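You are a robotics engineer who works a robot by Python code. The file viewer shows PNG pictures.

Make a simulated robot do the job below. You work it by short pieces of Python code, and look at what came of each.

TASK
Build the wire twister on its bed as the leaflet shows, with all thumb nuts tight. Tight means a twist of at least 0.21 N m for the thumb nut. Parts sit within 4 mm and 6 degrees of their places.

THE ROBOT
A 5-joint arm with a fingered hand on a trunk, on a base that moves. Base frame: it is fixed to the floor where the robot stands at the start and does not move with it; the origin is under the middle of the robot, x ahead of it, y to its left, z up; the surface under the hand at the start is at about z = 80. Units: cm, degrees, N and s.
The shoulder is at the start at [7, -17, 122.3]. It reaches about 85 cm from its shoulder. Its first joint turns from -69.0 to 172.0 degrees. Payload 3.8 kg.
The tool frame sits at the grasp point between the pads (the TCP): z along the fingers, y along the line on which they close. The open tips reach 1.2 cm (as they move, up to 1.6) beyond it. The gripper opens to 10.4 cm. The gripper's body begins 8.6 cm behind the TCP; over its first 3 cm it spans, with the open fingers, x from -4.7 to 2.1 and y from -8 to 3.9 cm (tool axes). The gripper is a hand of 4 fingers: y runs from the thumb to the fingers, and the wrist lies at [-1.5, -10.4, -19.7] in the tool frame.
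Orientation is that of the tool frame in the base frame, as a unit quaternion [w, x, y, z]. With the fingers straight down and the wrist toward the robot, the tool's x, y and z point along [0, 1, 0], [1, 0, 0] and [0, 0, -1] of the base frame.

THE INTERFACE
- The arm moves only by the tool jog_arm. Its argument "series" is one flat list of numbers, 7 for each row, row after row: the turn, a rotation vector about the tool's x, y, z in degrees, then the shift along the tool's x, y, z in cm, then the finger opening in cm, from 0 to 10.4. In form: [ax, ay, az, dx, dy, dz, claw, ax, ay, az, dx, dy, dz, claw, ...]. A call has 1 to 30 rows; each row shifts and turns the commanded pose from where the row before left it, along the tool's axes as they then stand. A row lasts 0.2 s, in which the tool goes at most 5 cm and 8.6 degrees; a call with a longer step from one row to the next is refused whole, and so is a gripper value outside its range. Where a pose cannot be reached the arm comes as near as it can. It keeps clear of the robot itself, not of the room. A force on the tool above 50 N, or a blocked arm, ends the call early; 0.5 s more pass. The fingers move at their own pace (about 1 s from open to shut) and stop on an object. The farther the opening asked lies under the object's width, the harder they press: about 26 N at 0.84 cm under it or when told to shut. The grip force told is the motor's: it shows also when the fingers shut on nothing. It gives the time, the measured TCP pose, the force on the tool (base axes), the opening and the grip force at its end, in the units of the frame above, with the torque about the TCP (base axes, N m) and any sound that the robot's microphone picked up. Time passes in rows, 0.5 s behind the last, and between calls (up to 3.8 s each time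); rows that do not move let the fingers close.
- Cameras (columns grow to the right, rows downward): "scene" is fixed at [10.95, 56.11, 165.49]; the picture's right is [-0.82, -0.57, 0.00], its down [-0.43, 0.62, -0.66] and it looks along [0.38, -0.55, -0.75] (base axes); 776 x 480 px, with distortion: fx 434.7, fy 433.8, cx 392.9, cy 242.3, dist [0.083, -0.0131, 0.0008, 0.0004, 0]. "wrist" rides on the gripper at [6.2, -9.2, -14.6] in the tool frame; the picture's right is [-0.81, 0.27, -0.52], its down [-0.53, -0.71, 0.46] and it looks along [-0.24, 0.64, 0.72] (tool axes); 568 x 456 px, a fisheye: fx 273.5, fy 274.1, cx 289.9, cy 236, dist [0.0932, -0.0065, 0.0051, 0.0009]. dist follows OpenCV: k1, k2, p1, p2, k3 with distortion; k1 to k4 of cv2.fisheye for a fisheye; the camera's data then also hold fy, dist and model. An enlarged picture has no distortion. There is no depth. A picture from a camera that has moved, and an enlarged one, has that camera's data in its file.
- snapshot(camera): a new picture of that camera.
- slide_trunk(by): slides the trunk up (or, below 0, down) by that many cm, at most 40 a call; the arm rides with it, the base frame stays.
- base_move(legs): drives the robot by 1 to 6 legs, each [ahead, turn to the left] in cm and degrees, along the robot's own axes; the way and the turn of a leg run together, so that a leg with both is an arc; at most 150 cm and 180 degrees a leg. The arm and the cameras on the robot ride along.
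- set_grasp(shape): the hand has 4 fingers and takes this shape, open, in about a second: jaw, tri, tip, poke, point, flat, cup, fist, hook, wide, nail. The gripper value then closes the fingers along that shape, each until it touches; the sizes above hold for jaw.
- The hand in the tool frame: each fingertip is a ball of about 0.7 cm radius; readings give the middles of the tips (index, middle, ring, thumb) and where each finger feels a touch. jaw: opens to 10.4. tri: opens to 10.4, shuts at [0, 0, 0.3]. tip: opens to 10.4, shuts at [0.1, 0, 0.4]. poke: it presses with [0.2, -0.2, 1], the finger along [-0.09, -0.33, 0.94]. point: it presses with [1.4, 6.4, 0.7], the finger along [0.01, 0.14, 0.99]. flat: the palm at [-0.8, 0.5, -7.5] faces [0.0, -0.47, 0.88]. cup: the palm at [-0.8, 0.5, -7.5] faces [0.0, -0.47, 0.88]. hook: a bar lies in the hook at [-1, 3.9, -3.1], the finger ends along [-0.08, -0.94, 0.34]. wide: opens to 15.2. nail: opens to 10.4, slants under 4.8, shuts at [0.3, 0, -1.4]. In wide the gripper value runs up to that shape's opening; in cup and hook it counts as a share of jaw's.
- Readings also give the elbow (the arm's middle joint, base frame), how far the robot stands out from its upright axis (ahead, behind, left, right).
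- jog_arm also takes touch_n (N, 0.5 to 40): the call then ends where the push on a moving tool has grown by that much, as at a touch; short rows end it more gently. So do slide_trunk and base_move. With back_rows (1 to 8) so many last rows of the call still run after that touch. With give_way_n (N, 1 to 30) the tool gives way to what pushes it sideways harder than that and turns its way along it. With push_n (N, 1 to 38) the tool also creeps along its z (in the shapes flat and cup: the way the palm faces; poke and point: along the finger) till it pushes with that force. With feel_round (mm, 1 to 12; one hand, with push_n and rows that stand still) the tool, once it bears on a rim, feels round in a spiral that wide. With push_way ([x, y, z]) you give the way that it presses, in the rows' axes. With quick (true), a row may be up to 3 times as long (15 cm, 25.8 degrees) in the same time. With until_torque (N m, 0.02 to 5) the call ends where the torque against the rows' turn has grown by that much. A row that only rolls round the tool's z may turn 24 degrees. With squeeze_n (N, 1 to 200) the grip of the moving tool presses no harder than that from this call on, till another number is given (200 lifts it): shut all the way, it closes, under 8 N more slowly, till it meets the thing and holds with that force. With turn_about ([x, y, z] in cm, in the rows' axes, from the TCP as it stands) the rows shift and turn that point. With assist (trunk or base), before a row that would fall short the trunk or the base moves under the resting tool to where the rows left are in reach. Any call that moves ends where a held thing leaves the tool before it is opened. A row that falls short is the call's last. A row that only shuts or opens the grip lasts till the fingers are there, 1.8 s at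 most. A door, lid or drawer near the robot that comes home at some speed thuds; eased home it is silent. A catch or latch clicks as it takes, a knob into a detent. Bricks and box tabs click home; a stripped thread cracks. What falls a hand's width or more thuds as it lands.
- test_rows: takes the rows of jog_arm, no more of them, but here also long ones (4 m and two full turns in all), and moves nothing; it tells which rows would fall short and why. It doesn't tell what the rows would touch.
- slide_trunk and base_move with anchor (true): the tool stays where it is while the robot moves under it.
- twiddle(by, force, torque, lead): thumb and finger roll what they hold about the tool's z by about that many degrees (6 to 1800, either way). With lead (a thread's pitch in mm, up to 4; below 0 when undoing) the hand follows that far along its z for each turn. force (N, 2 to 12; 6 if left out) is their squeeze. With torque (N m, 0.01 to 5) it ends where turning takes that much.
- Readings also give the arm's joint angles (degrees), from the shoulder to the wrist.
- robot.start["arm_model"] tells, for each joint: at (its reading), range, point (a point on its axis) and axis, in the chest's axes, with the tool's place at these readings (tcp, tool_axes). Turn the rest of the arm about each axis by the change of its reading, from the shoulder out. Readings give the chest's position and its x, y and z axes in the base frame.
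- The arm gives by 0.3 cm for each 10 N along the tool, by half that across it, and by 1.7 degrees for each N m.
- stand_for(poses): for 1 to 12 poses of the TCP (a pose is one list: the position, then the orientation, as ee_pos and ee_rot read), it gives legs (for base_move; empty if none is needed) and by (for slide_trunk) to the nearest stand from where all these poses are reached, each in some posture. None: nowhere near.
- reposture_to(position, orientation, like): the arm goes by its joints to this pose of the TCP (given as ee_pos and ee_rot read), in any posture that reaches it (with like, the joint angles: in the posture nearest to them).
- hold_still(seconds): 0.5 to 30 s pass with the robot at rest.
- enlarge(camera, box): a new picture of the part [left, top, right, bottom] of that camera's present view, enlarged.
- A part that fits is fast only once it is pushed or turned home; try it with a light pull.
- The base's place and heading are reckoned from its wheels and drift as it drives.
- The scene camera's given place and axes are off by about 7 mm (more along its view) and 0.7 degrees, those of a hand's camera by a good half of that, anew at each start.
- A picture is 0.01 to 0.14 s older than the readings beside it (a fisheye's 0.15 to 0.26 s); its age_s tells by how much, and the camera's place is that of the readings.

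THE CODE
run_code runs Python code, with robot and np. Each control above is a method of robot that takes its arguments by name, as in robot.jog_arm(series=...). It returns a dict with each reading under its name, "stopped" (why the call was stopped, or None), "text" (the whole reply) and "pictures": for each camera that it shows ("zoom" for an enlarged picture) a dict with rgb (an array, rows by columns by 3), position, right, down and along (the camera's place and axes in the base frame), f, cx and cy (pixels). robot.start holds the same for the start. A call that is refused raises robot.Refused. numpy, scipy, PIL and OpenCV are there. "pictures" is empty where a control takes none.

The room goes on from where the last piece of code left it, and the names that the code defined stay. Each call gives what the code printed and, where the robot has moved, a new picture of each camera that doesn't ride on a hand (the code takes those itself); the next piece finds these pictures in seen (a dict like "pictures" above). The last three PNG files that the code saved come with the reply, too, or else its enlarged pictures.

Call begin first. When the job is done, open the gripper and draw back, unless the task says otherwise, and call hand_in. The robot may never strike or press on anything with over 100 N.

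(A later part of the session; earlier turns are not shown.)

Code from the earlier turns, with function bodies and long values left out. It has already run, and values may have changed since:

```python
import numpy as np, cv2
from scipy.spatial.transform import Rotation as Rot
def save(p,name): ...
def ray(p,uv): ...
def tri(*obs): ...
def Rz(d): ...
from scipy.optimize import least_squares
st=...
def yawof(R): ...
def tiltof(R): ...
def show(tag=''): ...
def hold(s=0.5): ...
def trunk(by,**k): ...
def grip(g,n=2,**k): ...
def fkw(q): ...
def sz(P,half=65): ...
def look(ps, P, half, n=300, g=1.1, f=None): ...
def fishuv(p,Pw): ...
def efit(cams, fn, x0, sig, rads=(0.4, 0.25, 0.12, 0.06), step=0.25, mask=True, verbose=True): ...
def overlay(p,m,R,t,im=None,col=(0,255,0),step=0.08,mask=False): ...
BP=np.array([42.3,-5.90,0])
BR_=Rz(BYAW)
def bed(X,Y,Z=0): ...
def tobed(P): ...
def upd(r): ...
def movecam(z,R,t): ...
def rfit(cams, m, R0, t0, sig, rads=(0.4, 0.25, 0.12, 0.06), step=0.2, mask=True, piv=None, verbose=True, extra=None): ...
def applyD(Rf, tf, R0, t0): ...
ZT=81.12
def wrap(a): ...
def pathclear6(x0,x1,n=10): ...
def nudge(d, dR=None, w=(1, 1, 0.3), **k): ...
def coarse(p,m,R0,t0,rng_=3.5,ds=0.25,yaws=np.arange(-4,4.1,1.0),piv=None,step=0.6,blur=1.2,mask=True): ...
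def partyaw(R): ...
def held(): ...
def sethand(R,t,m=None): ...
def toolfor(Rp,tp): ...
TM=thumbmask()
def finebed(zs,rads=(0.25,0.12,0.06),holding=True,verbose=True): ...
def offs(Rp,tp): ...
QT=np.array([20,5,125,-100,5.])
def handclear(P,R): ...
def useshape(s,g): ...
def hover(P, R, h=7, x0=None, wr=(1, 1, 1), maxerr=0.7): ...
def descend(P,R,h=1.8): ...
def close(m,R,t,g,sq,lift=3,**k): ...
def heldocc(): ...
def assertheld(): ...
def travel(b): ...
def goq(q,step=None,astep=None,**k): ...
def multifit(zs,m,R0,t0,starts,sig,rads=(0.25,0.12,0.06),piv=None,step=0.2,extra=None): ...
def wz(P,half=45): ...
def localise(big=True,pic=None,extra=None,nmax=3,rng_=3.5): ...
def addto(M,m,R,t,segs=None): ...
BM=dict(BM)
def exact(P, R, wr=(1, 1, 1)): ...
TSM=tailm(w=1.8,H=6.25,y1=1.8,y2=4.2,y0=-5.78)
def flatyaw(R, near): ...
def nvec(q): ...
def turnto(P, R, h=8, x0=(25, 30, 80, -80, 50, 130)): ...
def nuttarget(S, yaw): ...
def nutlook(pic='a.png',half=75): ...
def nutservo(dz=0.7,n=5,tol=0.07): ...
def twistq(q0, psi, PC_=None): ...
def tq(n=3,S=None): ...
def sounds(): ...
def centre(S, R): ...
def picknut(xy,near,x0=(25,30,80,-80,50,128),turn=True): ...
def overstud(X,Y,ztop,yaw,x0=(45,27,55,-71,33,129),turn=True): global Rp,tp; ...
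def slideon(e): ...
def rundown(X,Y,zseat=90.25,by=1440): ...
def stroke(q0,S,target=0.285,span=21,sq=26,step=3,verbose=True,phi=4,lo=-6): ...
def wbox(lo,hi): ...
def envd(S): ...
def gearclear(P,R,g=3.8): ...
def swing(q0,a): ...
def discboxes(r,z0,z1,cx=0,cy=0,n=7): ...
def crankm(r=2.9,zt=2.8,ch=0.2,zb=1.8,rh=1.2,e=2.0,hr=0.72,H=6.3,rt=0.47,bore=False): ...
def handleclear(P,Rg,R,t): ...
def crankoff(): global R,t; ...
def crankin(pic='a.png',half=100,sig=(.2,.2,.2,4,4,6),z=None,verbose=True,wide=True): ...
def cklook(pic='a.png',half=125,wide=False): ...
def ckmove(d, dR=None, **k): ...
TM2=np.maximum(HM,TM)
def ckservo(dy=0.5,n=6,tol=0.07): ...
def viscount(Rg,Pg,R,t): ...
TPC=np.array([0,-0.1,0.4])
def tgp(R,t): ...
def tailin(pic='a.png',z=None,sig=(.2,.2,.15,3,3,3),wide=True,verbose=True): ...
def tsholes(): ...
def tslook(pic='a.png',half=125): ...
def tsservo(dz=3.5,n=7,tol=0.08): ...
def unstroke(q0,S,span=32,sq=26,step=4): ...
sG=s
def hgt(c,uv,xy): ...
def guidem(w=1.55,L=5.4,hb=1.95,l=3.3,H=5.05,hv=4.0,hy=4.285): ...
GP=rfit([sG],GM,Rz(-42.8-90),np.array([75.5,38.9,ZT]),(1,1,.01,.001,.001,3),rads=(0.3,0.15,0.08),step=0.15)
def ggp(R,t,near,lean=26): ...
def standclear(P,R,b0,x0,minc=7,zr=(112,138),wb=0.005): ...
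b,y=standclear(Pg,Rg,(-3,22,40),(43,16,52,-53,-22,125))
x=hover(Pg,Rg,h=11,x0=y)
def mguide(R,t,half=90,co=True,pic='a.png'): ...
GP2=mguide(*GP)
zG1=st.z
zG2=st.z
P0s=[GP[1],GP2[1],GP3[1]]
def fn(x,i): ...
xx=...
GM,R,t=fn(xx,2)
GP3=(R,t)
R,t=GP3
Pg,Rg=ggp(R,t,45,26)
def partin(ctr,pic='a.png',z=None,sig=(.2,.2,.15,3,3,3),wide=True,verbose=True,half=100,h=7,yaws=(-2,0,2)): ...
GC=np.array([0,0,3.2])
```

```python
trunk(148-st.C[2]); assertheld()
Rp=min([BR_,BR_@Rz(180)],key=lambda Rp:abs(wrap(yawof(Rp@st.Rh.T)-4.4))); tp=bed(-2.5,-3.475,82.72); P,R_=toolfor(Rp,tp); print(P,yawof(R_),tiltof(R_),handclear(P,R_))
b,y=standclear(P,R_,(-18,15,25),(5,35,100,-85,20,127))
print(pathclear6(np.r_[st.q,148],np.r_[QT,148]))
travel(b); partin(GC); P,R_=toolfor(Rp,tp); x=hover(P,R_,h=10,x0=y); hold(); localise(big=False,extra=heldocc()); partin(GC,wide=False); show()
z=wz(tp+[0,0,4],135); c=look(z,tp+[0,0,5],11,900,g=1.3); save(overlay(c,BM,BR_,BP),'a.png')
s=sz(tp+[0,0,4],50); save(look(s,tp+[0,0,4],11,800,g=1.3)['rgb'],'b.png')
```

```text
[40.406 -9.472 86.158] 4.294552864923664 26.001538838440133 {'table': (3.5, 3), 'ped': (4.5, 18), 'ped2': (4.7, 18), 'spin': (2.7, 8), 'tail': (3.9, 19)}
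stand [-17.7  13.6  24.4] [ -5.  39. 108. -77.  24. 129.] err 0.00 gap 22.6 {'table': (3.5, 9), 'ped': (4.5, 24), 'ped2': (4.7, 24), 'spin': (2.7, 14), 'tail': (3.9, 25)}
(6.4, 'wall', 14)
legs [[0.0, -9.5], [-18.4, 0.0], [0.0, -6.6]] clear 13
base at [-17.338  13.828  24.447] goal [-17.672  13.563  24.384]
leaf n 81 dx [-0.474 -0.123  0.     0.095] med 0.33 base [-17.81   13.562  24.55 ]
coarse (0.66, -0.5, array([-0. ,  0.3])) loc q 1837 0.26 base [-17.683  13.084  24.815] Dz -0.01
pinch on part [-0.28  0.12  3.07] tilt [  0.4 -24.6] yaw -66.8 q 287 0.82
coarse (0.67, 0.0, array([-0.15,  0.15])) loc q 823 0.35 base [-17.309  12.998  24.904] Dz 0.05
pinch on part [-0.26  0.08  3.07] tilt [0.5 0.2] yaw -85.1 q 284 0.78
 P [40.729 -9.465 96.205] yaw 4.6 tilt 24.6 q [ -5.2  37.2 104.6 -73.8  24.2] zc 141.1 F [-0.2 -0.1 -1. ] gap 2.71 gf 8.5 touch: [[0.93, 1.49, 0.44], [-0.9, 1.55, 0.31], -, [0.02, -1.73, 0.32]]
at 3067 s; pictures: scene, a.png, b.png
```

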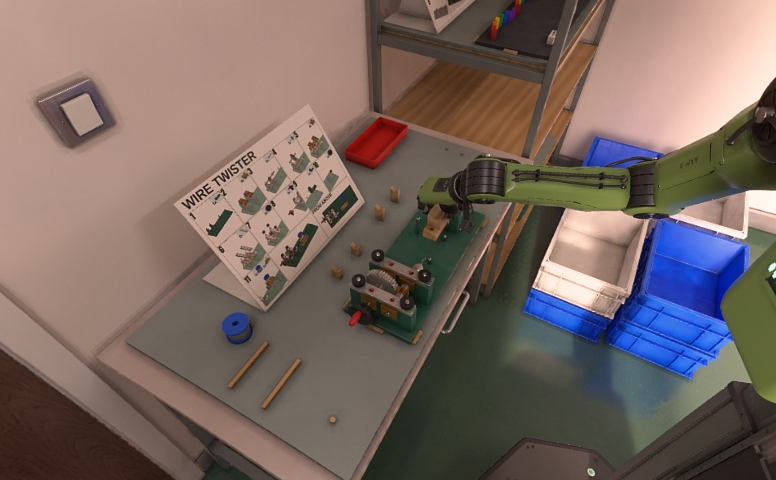

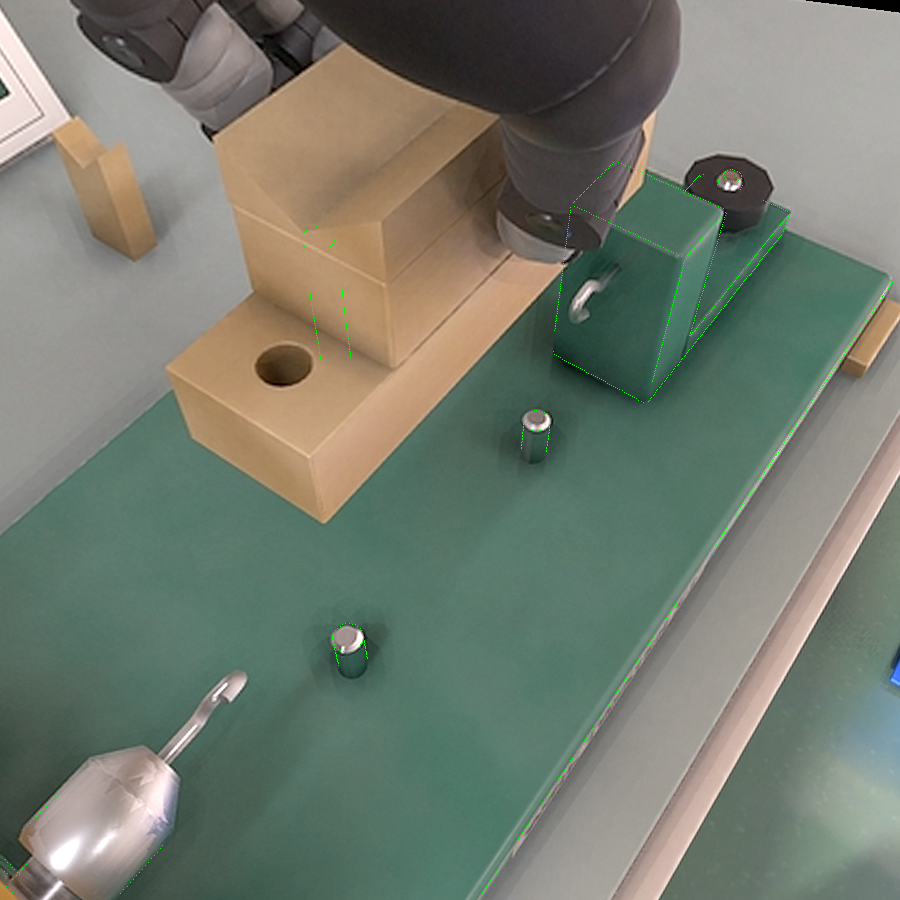

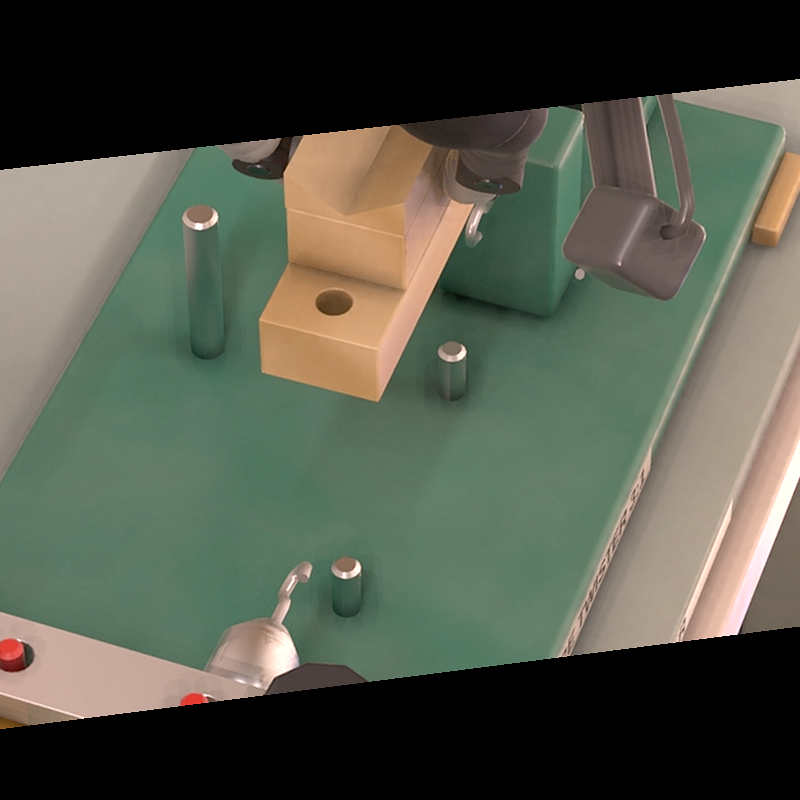

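```python
cs_=look(s,tp+[0,0,4],11,800,g=1.3)
def onX(c,uv,X):
    o,d=ray(c,uv); ob=tobed(o); db=BR_.T@d; return (ob+db*(X-ob[0])/db[0]).round(2)
print([onX(c,a,-2.5) for a in [(245,677),(247,684),(236,673),(226,702)]]); print([onX(c,a,-2.5) for a in [(570,310),(572,298),(575,320),(612,273)]])
P_,r_=tri((c,(238,677)),(cs_,(305,566))); print(tobed(P_),r_); P_,r_=tri((c,(574,308)),(cs_,(471,232))); print(tobed(P_),r_)
```

```text
[array([-2.5 ,  3.73, 87.54]), array([-2.5 ,  3.76, 87.2 ]), array([-2.5 ,  3.88, 88.03]), array([-2.5 ,  4.34, 87.39])]
[array([-2.5 , -8.86, 88.1 ]), array([-2.5 , -8.88, 88.54]), array([-2.5 , -9.25, 87.38]), array([ -2.5 , -11.13,  87.7 ])]
[-2.555  3.893 87.89 ] [0.021 0.021]
[-2.784 -8.508 88.623] [0.018 0.018]
at 3067 s; pictures: none, as the robot has not moved
```

```python
open('lib46.py','w').write('''
def gholes():
    R,t=held(); H=np.array([(t+R@[0,y,0]-tp-Rp@[0,y,0])@BR_ for y in (4.3,-4.3)]); return H if (Rp@[0,1,0])@BR_[:,1]>0 else H[::-1]
def glook(pic='a.png',half=135):
    z=wz(held()[1]+BR_@[-0.5,0,0.5],half); z=finebed([dict(z,hm=TM2)],verbose=False)[0]; q=st.fitq
    partin(GC,pic=None,z=z,sig=(.1,.1,.1,2,2,2),wide=False,verbose=False); e,a=offs(Rp,tp)
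    print('ang',a.round(1),'holes',gholes().round(2).tolist(),'bed %d %.2f'%(q[0],q[3]),'part %.2f'%st.fitq[3],'F',st.F.round(1))
    c=look(z,held()[1]+[0,0,1],10,850,g=1.3); im=overlay(c,BM,BR_,BP); st.im=overlay(c,st.m,*held(),im=im,col=(255,0,0)); st.z=z
    if pic: save(st.im,pic)
    return e,a
def gservo(d,n=5,tol=0.08,ztol=0.15):
    d=np.array(d,float)
    for i in range(n):
        e,a=glook(); H=gholes()-d
        if (np.abs(H[:,:2]).max()<tol and np.abs(H[:,2]).max()<ztol) or i==n-1: break
        R,t=held(); dR=Rot.from_rotvec(Rot.from_matrix(Rp@R.T).as_rotvec()*0.7).as_matrix(); tgt=tp+BR_@d; tgt=t+(tgt-t)*[0.9,0.9,0.9]
        exact(tgt+dR@(st.P-t),dR@st.R); hold()
    return e,a
''')
exec(open('lib46.py').read())
gservo((0,0.9,7.0),n=3,tol=0.15,ztol=0.4); e,a=offs(Rp,tp)
r=trunk(-(e[2]-2.6),touch_n=1.5); print(r['stopped']); hold(); e,a=glook()
s=sz(tp+[0,0,4],50); save(overlay(look(s,tp+[0,0,4],9,800,g=1.3),GM,*held(),col=(255,0,0)),'b.png')
```

```text
ang [-0.   0.5  0.5] holes [[0.22, -0.07, 10.02], [0.29, -0.07, 10.03]] bed 475 0.31 part 0.70 F [-0.2 -0.1 -1. ]
ang [ 1.8  0.1 -0.3] holes [[0.24, 1.02, 7.67], [0.19, 1.02, 7.39]] bed 440 0.28 part 0.69 F [-0.1 -0.  -1.1]
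ang [ 0.7  0.1 -0.4] holes [[0.08, 0.85, 6.93], [0.03, 0.85, 6.82]] bed 450 0.19 part 0.69 F [ 0.2  0.1 -0.9]
None
ang [-0.9 -0.4  0.3] holes [[-0.11, 0.86, 2.66], [-0.07, 0.86, 2.8]] bed 417 0.41 part 0.74 F [-0.1  0.2 -0.5]
at 3078 s; pictures: scene, a.png, b.png
```

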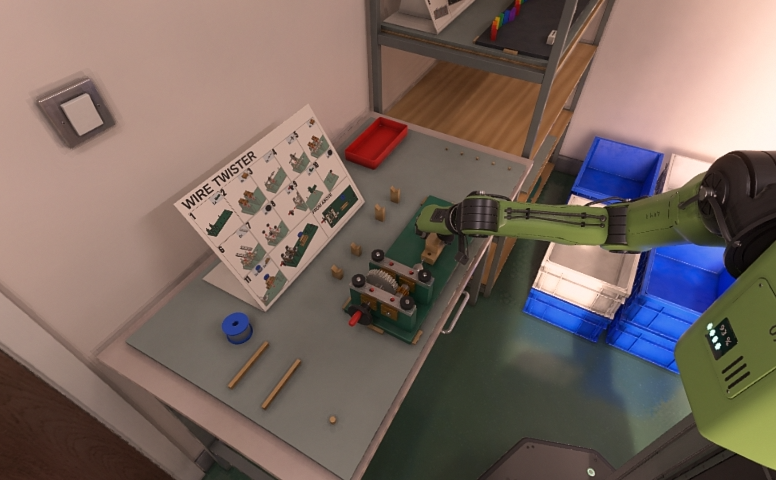

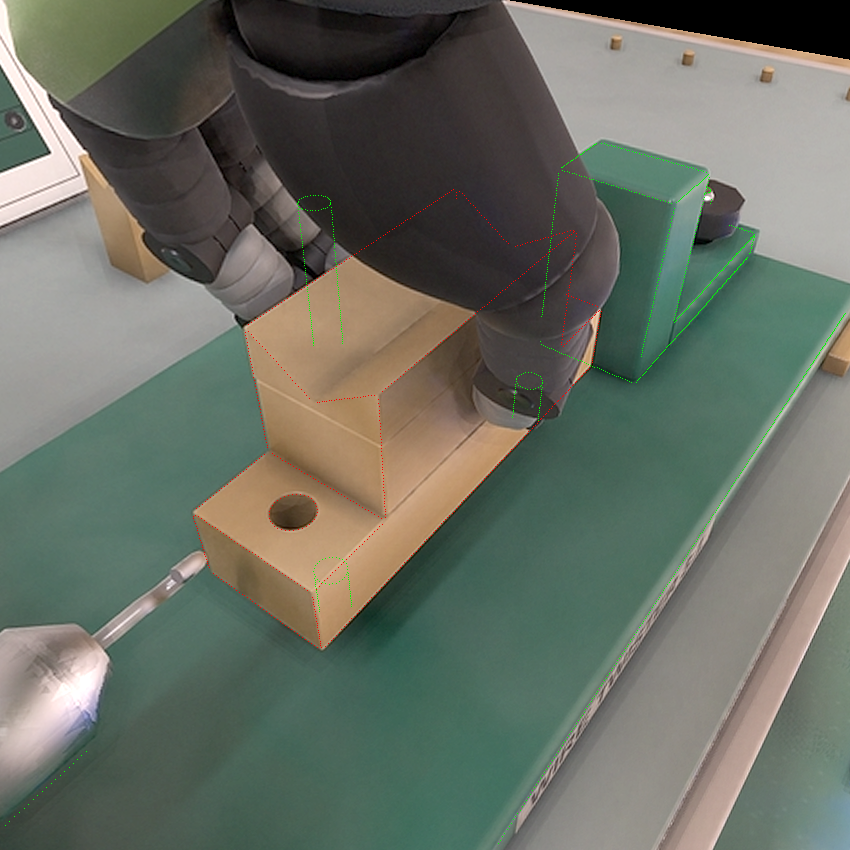

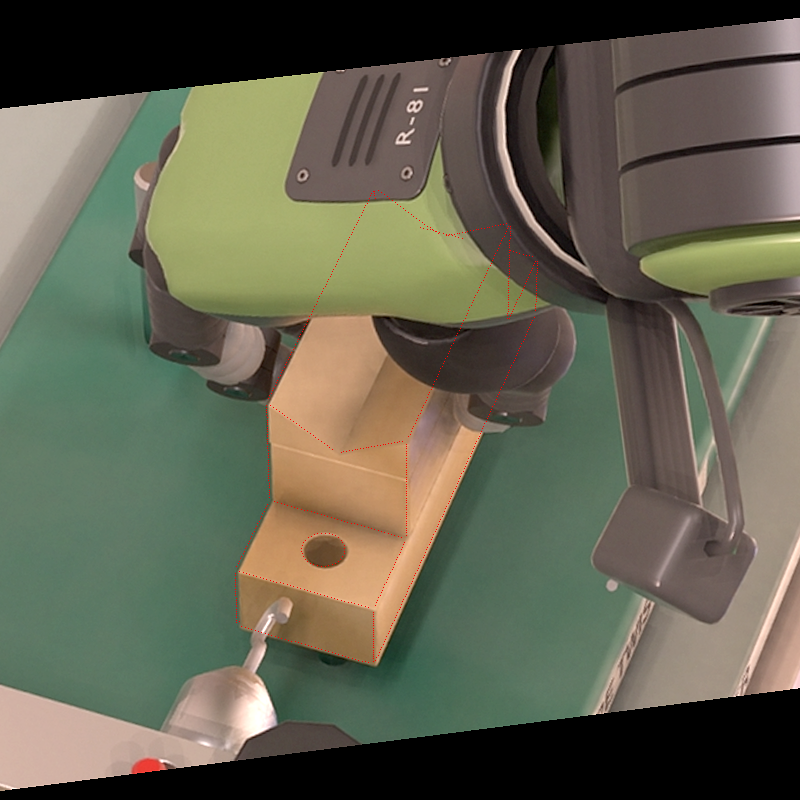

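```python
r=trunk(-0.6,touch_n=1.5); hold(); e,a=glook()
def gnudge(d,n=6,tol=0.08):
    d=np.array(d,float)
    for i in range(n):
        e,a=glook() if i else offs(Rp,tp); H=gholes()-d
        if (np.abs(H[:,:2]).max()<tol and abs(H[:,2].mean())<0.2) or i==n-1: break
        R,t=held(); dR=Rp@R.T; p0,R0=fkw(st.q); h=st.R.T@(t-st.P); tgt=p0+R0@h+BR_@(d-e)*0.9; R1=dR@R0
        s=least_squares(lambda x:(lambda p,Rr:np.r_[(p+Rr@h-tgt)*5,(np.degrees(Rot.from_matrix(Rr@R1.T).as_rotvec())@BR_)*[0.5,0.3,0.8]])(*fkw(x)),st.q); r=goq(s.x,touch_n=2)
        if r['stopped']: print('touch',st.F)
        hold()
    return e,a
e,a=gnudge((0,0,2.12))
s=sz(tp+[0,0,4],50); save(overlay(look(s,tp+[0,0,4],9,800,g=1.3),GM,*held(),col=(255,0,0)),'b.png')
```

```text
ang [-1.1 -0.5  0.1] holes [[0.07, 0.34, 2.04], [0.08, 0.34, 2.2]] bed 371 0.30 part 0.76 F [ 0.1 -0.  -0.6]
ang [ 0.2 -0.6 -0.2] holes [[0.06, 0.1, 2.13], [0.03, 0.1, 2.1]] bed 350 0.30 part 0.77 F [ 0.   0.1 -0.8]
ang [-0.  -0.2 -0.4] holes [[-0.14, 0.24, 1.97], [-0.19, 0.24, 1.97]] bed 368 0.22 part 0.73 F [-0.1 -0.5 -1.2]
ang [-0.2 -0.4 -0.3] holes [[0.09, -0.26, 1.89], [0.05, -0.25, 1.92]] bed 379 0.19 part 0.76 F [-0.4 -0.2 -1.3]
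ang [-0.4 -0.3  0.3] holes [[0.06, -0.1, 2.23], [0.1, -0.1, 2.28]] bed 342 0.30 part 0.78 F [ 0.4  0.3 -0.8]
ang [-0.2 -0.2 -0.1] holes [[-0.1, -0.04, 2.17], [-0.13, -0.04, 2.19]] bed 337 0.30 part 0.78 F [-0.3  0.2 -0.7]
at 3085 s; pictures: scene, a.png, b.png
```

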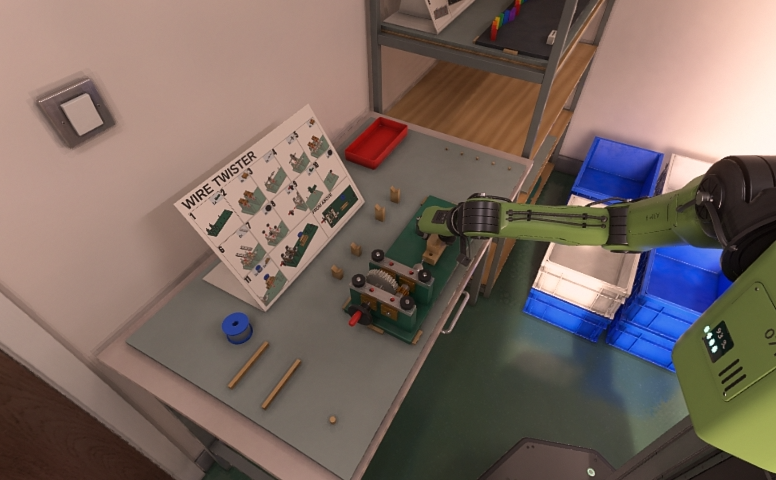

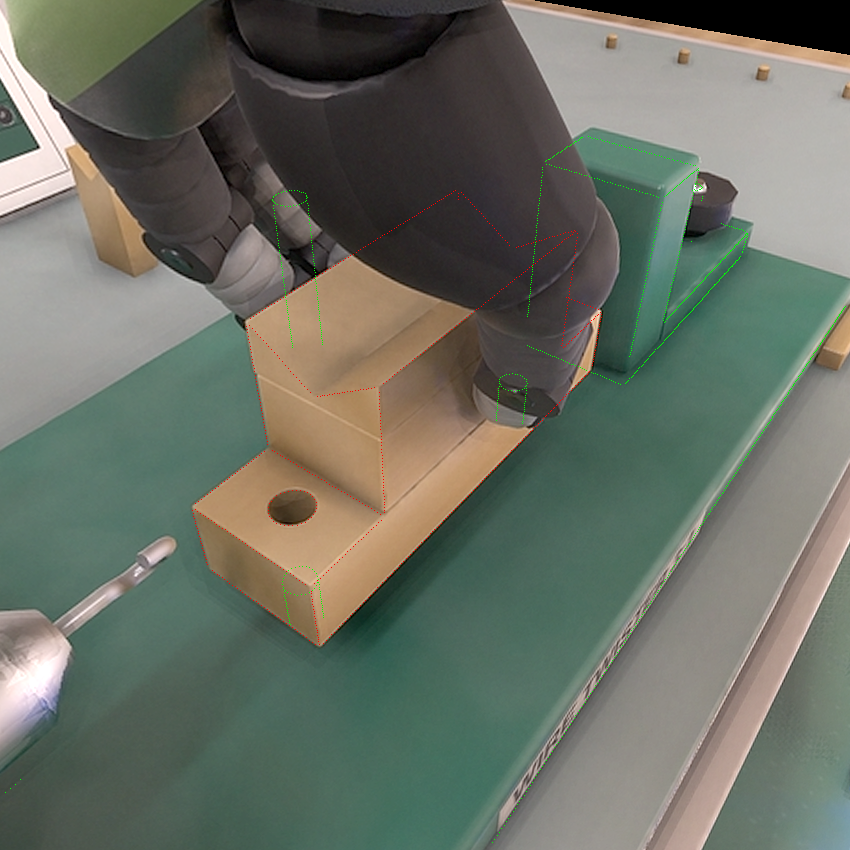

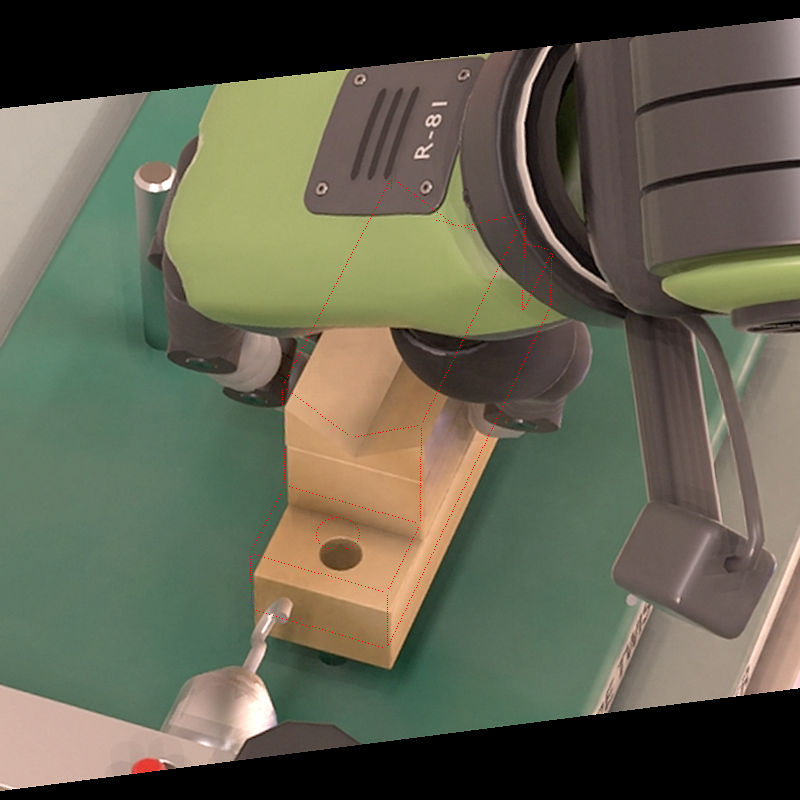

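```python
def finebed2(z,dys=(-0.6,-0.3,0,0.3,0.6)):
    piv=np.r_[st.P[:2],88]
    R,t=multifit([dict(z,hm=TM2)],BM,BR_,BP,[np.r_[BR_@[dy*0.3,dy,0],0,0,0] for dy in dys],[.5,.5,0.03,0.01,0.01,0.1],rads=(0.15,0.1,0.06),piv=piv,extra=heldocc(),step=0.15)
    yw=np.degrees(np.arctan2(R[1,0],R[0,0])); c=(piv-t)@R; R2=Rz(yw); dR,dt=applyD(R2,piv-R2@c,BR_,BP); return movecam(z,dR,dt)
def glook(pic='a.png',half=135):
    st.Dt[2]=0.04; z=finebed2(wz(held()[1]+BR_@[-0.5,0,0.5],half)); q=st.fitq
    partin(GC,pic=None,z=z,sig=(.1,.1,.1,2,2,2),wide=False,verbose=False); e,a=offs(Rp,tp); qp=st.fitq[3]
    s=sz(tp+[0,0,3],40); R,t=held(); Rs,ts=multifit([s],dict(GM,segs=[g for g in GM['segs'] if ((t+R@np.array(g[0])-tp)@BR_)[1]>2.5 and ((t+R@np.array(g[1])-tp)@BR_)[1]>2.5]),R,t,[np.r_[BR_@[0,dy,0],0,0,0] for dy in (-0.4,0,0.4)],(.3,.5,.01,.01,.01,.01),rads=(0.2,0.1,0.06),step=0.1)
    print('ang',a.round(1),'holes',gholes().round(2).tolist(),'bed %d %.2f'%(q[0],q[3]),'part %.2f'%qp,'scene',((ts-tp)@BR_).round(2),'%.2f'%st.fitq[3],'F',st.F.round(1))
    c=look(z,held()[1]+[0,0,1],10,850,g=1.3); im=overlay(c,BM,BR_,BP); st.im=overlay(c,st.m,*held(),im=im,col=(255,0,0)); st.z=z
    if pic: save(st.im,pic); save(overlay(look(s,tp+[0,0,3],8,700,g=1.3),GM,*held(),col=(255,0,0)),'b.png')
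    return e,a
e,a=glook()
```

```text
ang [-0.2 -0.2  0. ] holes [[-0.18, 0.04, 2.24], [-0.18, 0.04, 2.27]] bed 340 0.31 part 0.75 scene [-0.41  0.57  2.25] 0.64 F [-0.3  0.2 -0.7]
at 3085 s; pictures: a.png, b.png
```

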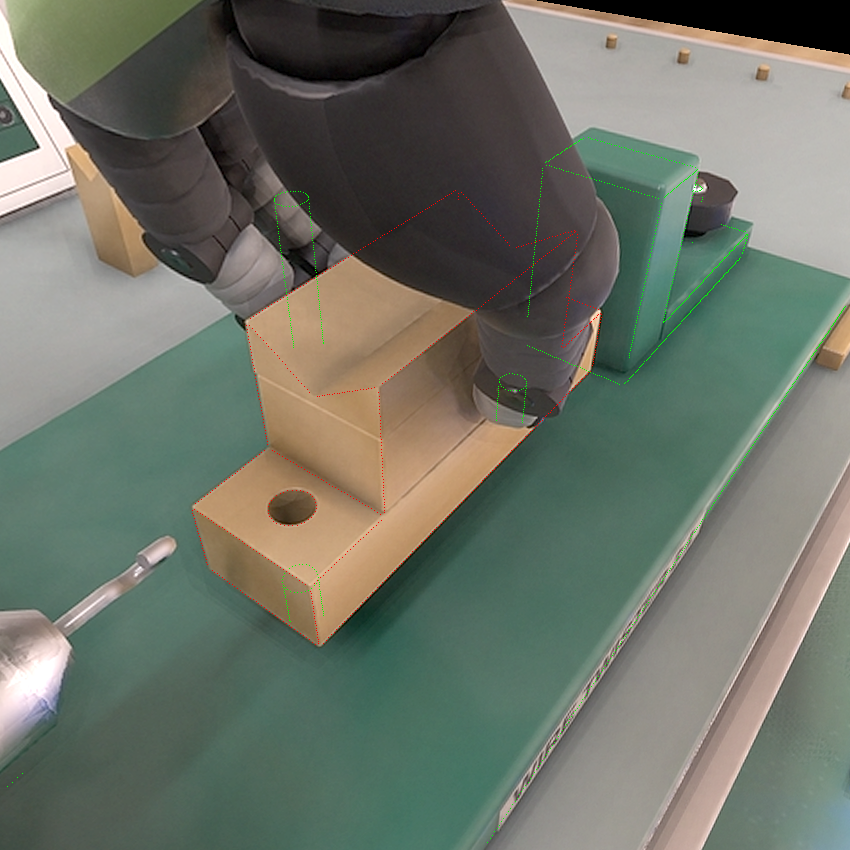

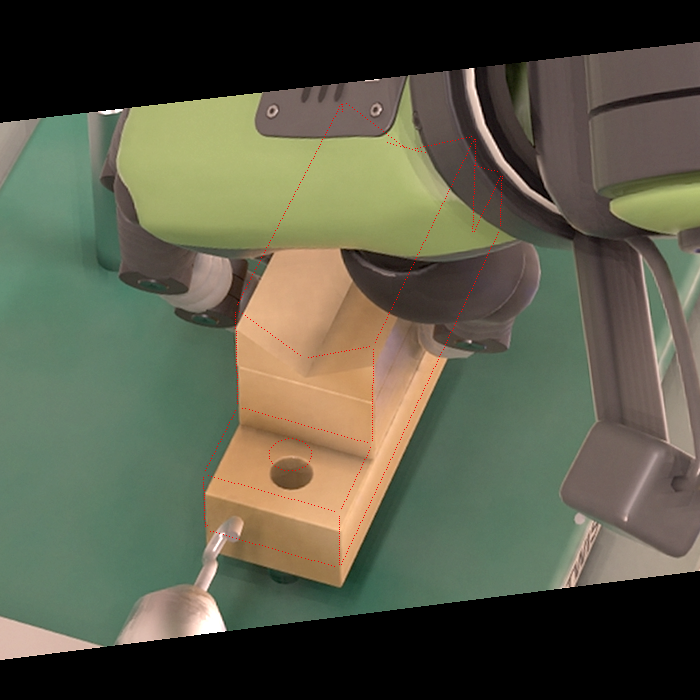

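```python
s=sz(bed(0,0,85),75); ex=heldocc()
R,t=rfit([s],BM,BR_,BP,[.3,.3,.001,.001,.001,.01],rads=(0.15,0.1,0.06),piv=tp,extra=ex,step=0.15); dS=t-BP; print('bed seen by scene cam is off by',dS@BR_,st.fitq)
save(overlay(look(s,bed(0,0,85),16,1000,g=1.2),BM,BR_,BP),'b.png')
st.Dt=st.Dt+BR_@np.array([-0.41+0.18,0.57-0.04,0])-dS*[1,1,0]; upd(st.r)
z=wz(held()[1]+BR_@[-0.5,0,0.5],135); c=look(z,held()[1]+[0,0,1],10,850,g=1.3); save(overlay(c,BM,BR_,BP),'a.png'); print(gholes())
```

```text
fit n=1405/1814 med=0.022 in=0.24 dx [ 0.003  0.026  0.    -0.    -0.    -0.001]
bed seen by scene cam is off by [0.005 0.026 0.   ] (1405, np.int64(1814), 0.021719334617196776, 0.24200661521499447)
[[-0.419  0.545  2.238]
 [-0.418  0.545  2.266]]
at 3085 s; pictures: b.png, a.png
```

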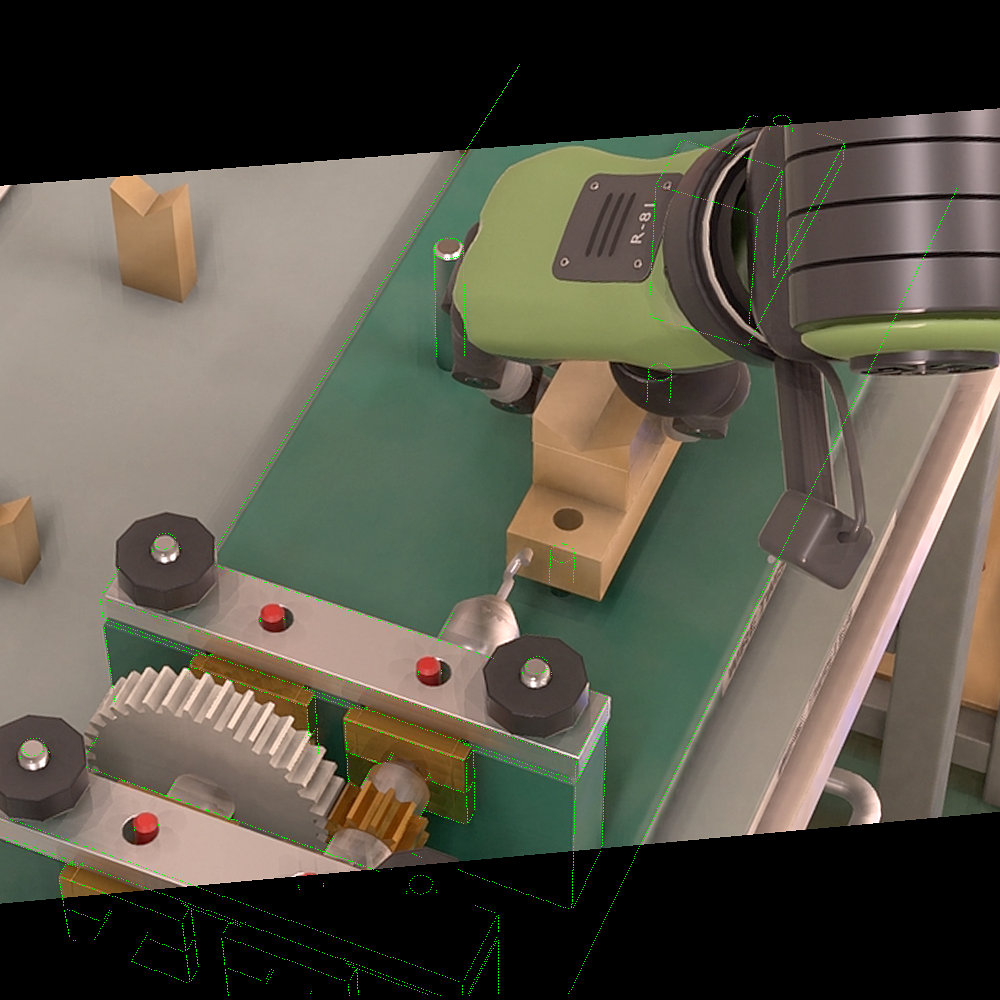

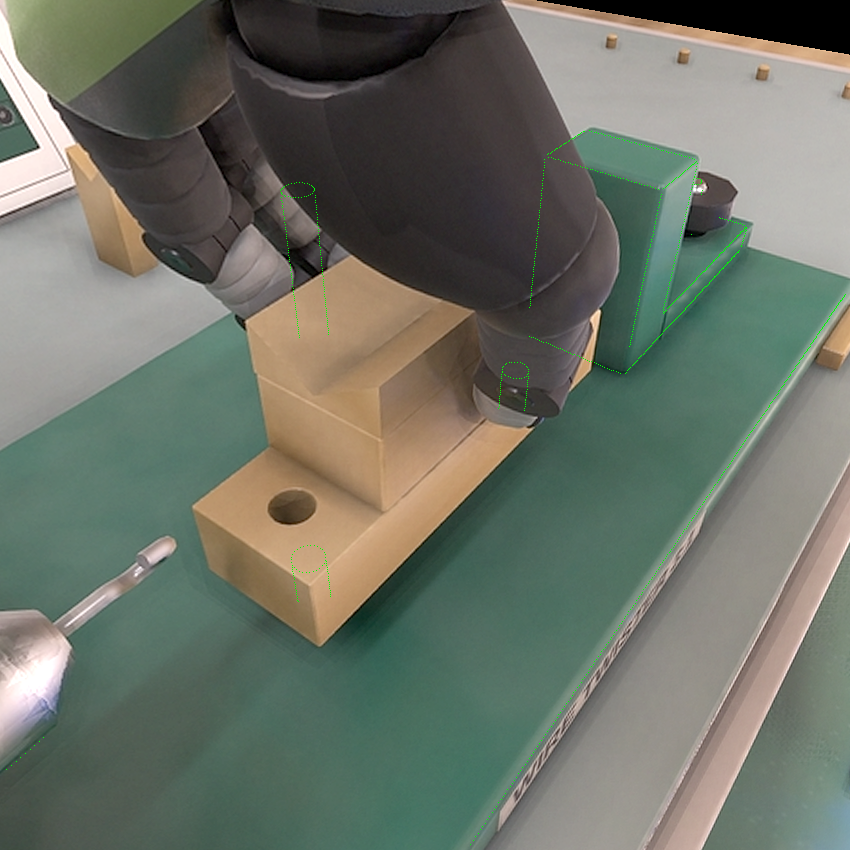

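```python
BM2=dict(segs=[],cyls=[c for c in BM['cyls']],circs=BM['circs'],boxes=list(BM['boxes'])); addto(BM2,TSM,BR_,bed(-2.5,-15.755,82.72))
def glook(pic='a.png',half=135):
    z=wz(held()[1]+BR_@[-0.5,0,0.5],half); partin(GC,pic=None,z=z,sig=(.1,.1,.1,2,2,2),wide=False,verbose=False); qp=st.fitq[3]
    s=sz(tp+[0,0,3],40); R,t=held(); Gv=dict(GM,segs=[g for g in GM['segs'] if ((t+R@np.array(g[0])-tp)@BR_)[1]>2.2 and ((t+R@np.array(g[1])-tp)@BR_)[1]>2.2])
    # one shift d of the robot's frame: moves the wrist camera and the held guide
    def fn(x,i): return (BM2,BR_,BP-x) if i==0 else (Gv,R,t+x)
    zz=dict(z,hm=TM2); hm=TM2.copy(); cs4=np.array([t+R@[a*1.7,b*5.6,c] for a in (1,-1) for b in (1,-1) for c in (0,5.2)]); cv2.fillConvexPoly(hm,cv2.convexHull(fishuv(z,cs4).astype(np.int32)),255); zz['hm']=hm
    d=efit([zz,s],fn,np.zeros(3),[.3,.3,.1],rads=(0.25,0.12,0.06),step=0.12,verbose=False); st.Dt=st.Dt+d; upd(st.r); z=movecam(z,np.eye(3),d); e,a=offs(Rp,tp)
    print('ang',a.round(1),'holes',gholes().round(2).tolist(),'d',d.round(2),'part %.2f'%qp,'F',st.F.round(1))
    c=look(z,held()[1]+[0,0,1],10,850,g=1.3); im=overlay(c,BM,BR_,BP); st.im=overlay(c,st.m,*held(),im=im,col=(255,0,0)); st.z=z
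    if pic: save(st.im,pic); save(overlay(look(s,tp+[0,0,3],8,700,g=1.3),GM,*held(),col=(255,0,0)),'b.png')
    return e,a
glook(); e,a=gnudge((0,0,2.15),n=7,tol=0.09)
```

```text
ang [-0.2 -0.2  0. ] holes [[-0.33, 0.44, 2.06], [-0.32, 0.44, 2.09]] d [ 0.1  -0.1  -0.17] part 0.75 F [-0.3  0.2 -0.7]
ang [-0.2 -0.8  0.1] holes [[0.09, 0.14, 2.2], [0.1, 0.14, 2.22]] d [-0.02  0.13  0.04] part 0.77 F [ 0.4 -0.1 -0.9]
ang [-0.5 -0.5  0.1] holes [[-0.09, -0.02, 2.09], [-0.07, -0.02, 2.17]] d [-0.   -0.08 -0.  ] part 0.78 F [ 0.2  0.1 -1.5]
at 3087 s; pictures: scene, a.png, b.png
```

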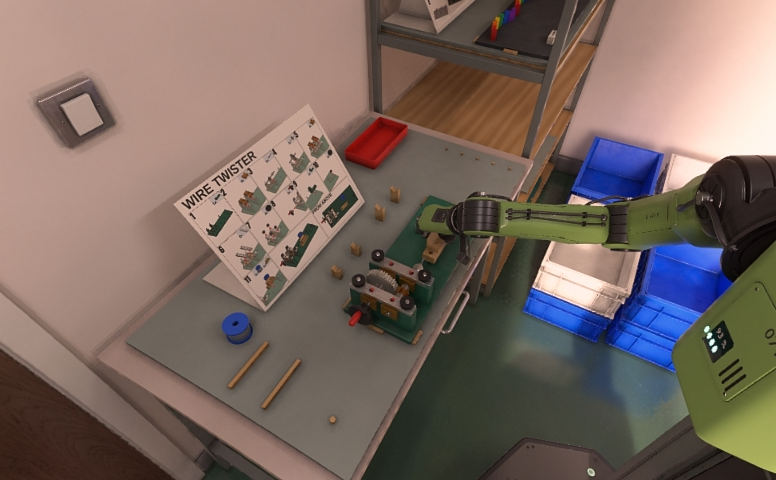

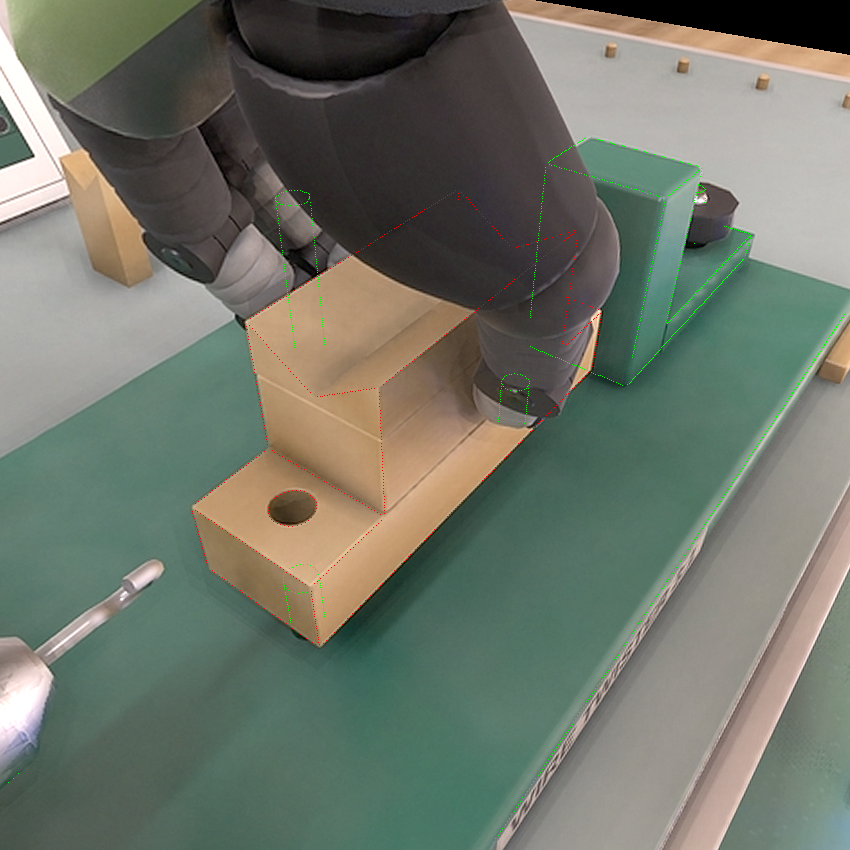

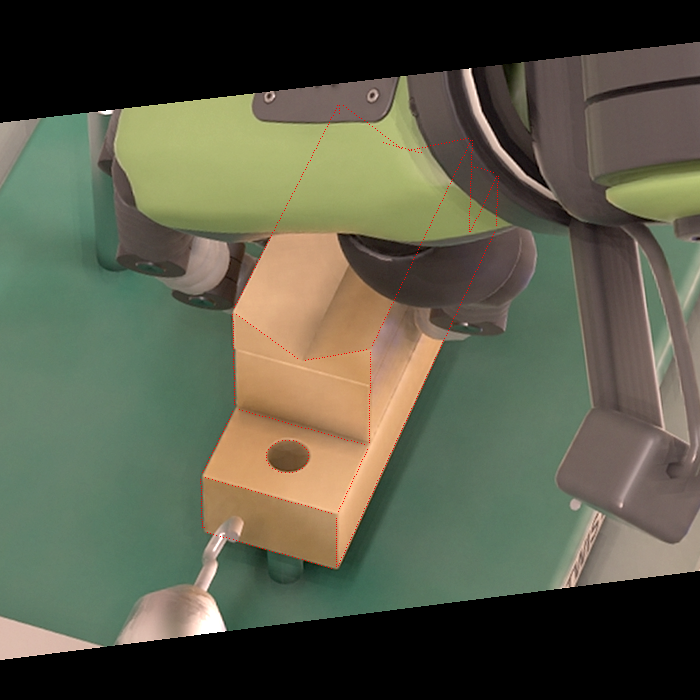

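```python
r=trunk(-1.1,touch_n=2.5); print(r['stopped'],sounds()); hold(); e,a=glook(); show()
```

```text
None []
ang [-2.3  0.2 -0.3] holes [[-0.04, -0.09, 0.78], [-0.08, -0.09, 1.12]] d [ 0.09  0.06 -0.07] part 0.81 F [ 0.3  0.1 -0.8]
 P [40.325 -9.409 87.198] yaw 4.4 tilt 26.3 q [ -5.4  39.4 110.2 -79.1  24.7] zc 129.0 F [ 0.3  0.1 -0.8] gap 2.25 gf 8.6 touch: [[0.83, 1.54, 0.31], [-0.7, 1.47, 0.67], -, [0.12, -1.72, 0.36]]
at 3089 s; pictures: scene, a.png, b.png
```

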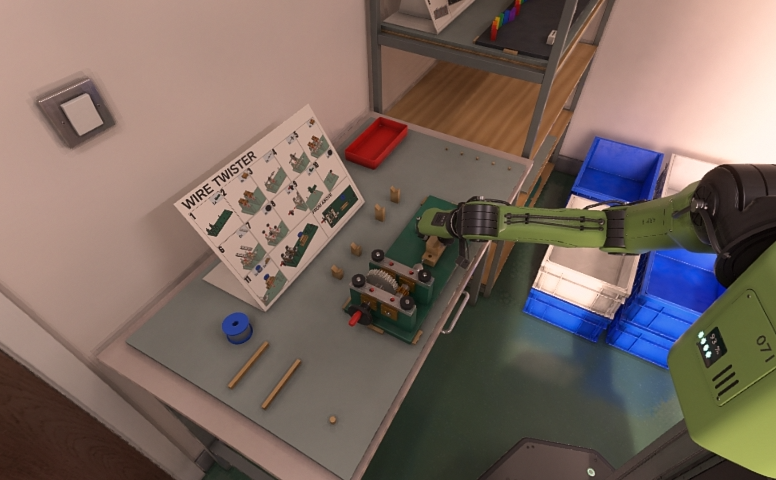

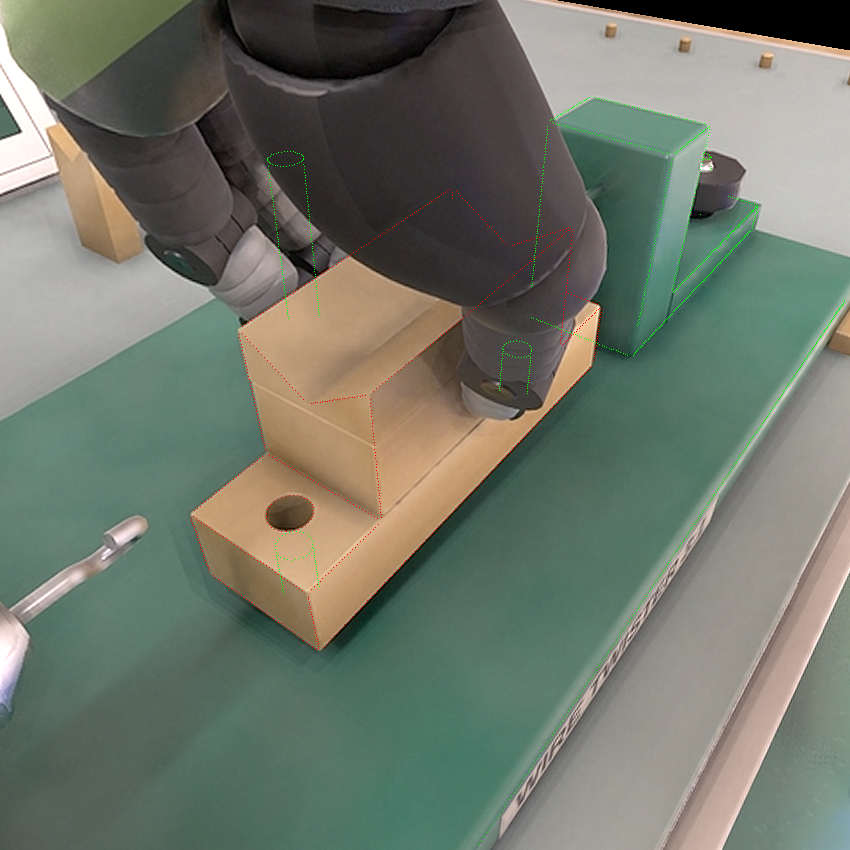

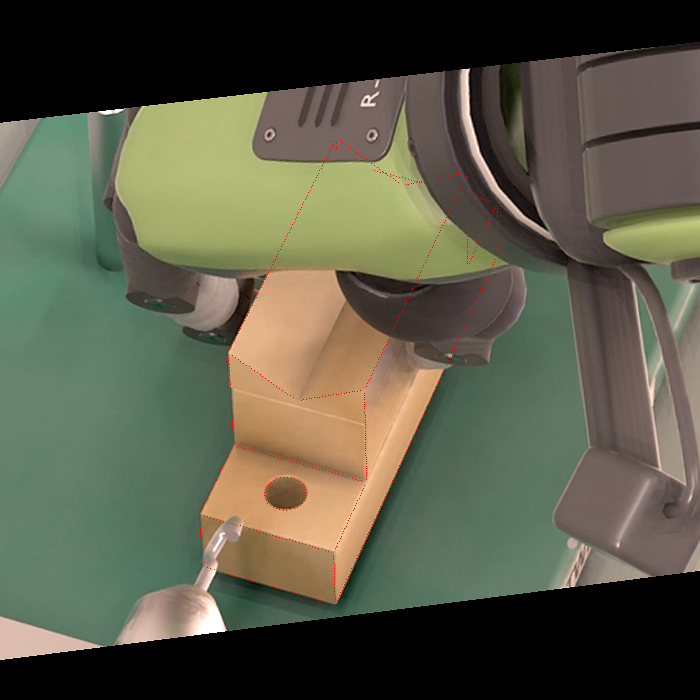

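```python
r=trunk(-1.3,touch_n=4); print(r['stopped'],sounds()); hold(); e,a=glook(); show()
if abs(e[2])<0.3:
    grip(4.8,3); st.m=None; show(); r=trunk(3,touch_n=3); print(r['stopped']); trunk(6); hold()
    s=sz(tp+[0,0,3],40); R,t=rfit([s],GM,Rp,tp,(.05,.05,.3,2,2,1),rads=(0.25,0.12,0.06),step=0.15); print(tobed(t),np.degrees(Rot.from_matrix(R@Rp.T).as_rotvec()))
    save(overlay(look(s,tp+[0,0,2],8,700,g=1.3),GM,Rp,tp,col=(255,0,0)),'b.png')
    z=wz(tp+[0,0,2],110); save(overlay(look(z,tp+[0,0,2],9,800,g=1.3),GM,Rp,tp,col=(255,0,0)),'a.png')
```

```text
the force on the tool changed by as much as was asked; the commanded pose is now the measured one []
ang [-0.2 -0.1 -0.2] holes [[0.02, -0.0, -0.05], [-0.01, -0.0, -0.01]] d [-0.06  0.01  0.03] part 0.84 F [ 0.1 -0.2  0.9]
 P [40.344 -9.394 86.207] yaw 4.3 tilt 26.4 q [ -5.2  39.5 110.6 -79.6  24.7] zc 127.7 F [ 0.1 -0.2  0.9] gap 2.27 gf 9.1 touch: [[0.9, 1.5, 0.45], [-0.67, 1.57, 0.57], -, [0.02, -1.64, 0.33]]
 P [40.168 -9.303 86.054] yaw 4.2 tilt 26.3 q [ -5.3  39.5 110.6 -79.6  24.7] zc 127.7 F [0.1 0.1 0.3] gap 4.73 gf 0.0 
None
fit n=427/436 med=0.005 in=0.79 dx [-0.019 -0.003 -0.037 -0.111  0.151  0.197]
[-2.519 -3.476 82.683] [-0.111  0.151  0.197]
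at 3097 s; pictures: scene, b.png, a.png
```

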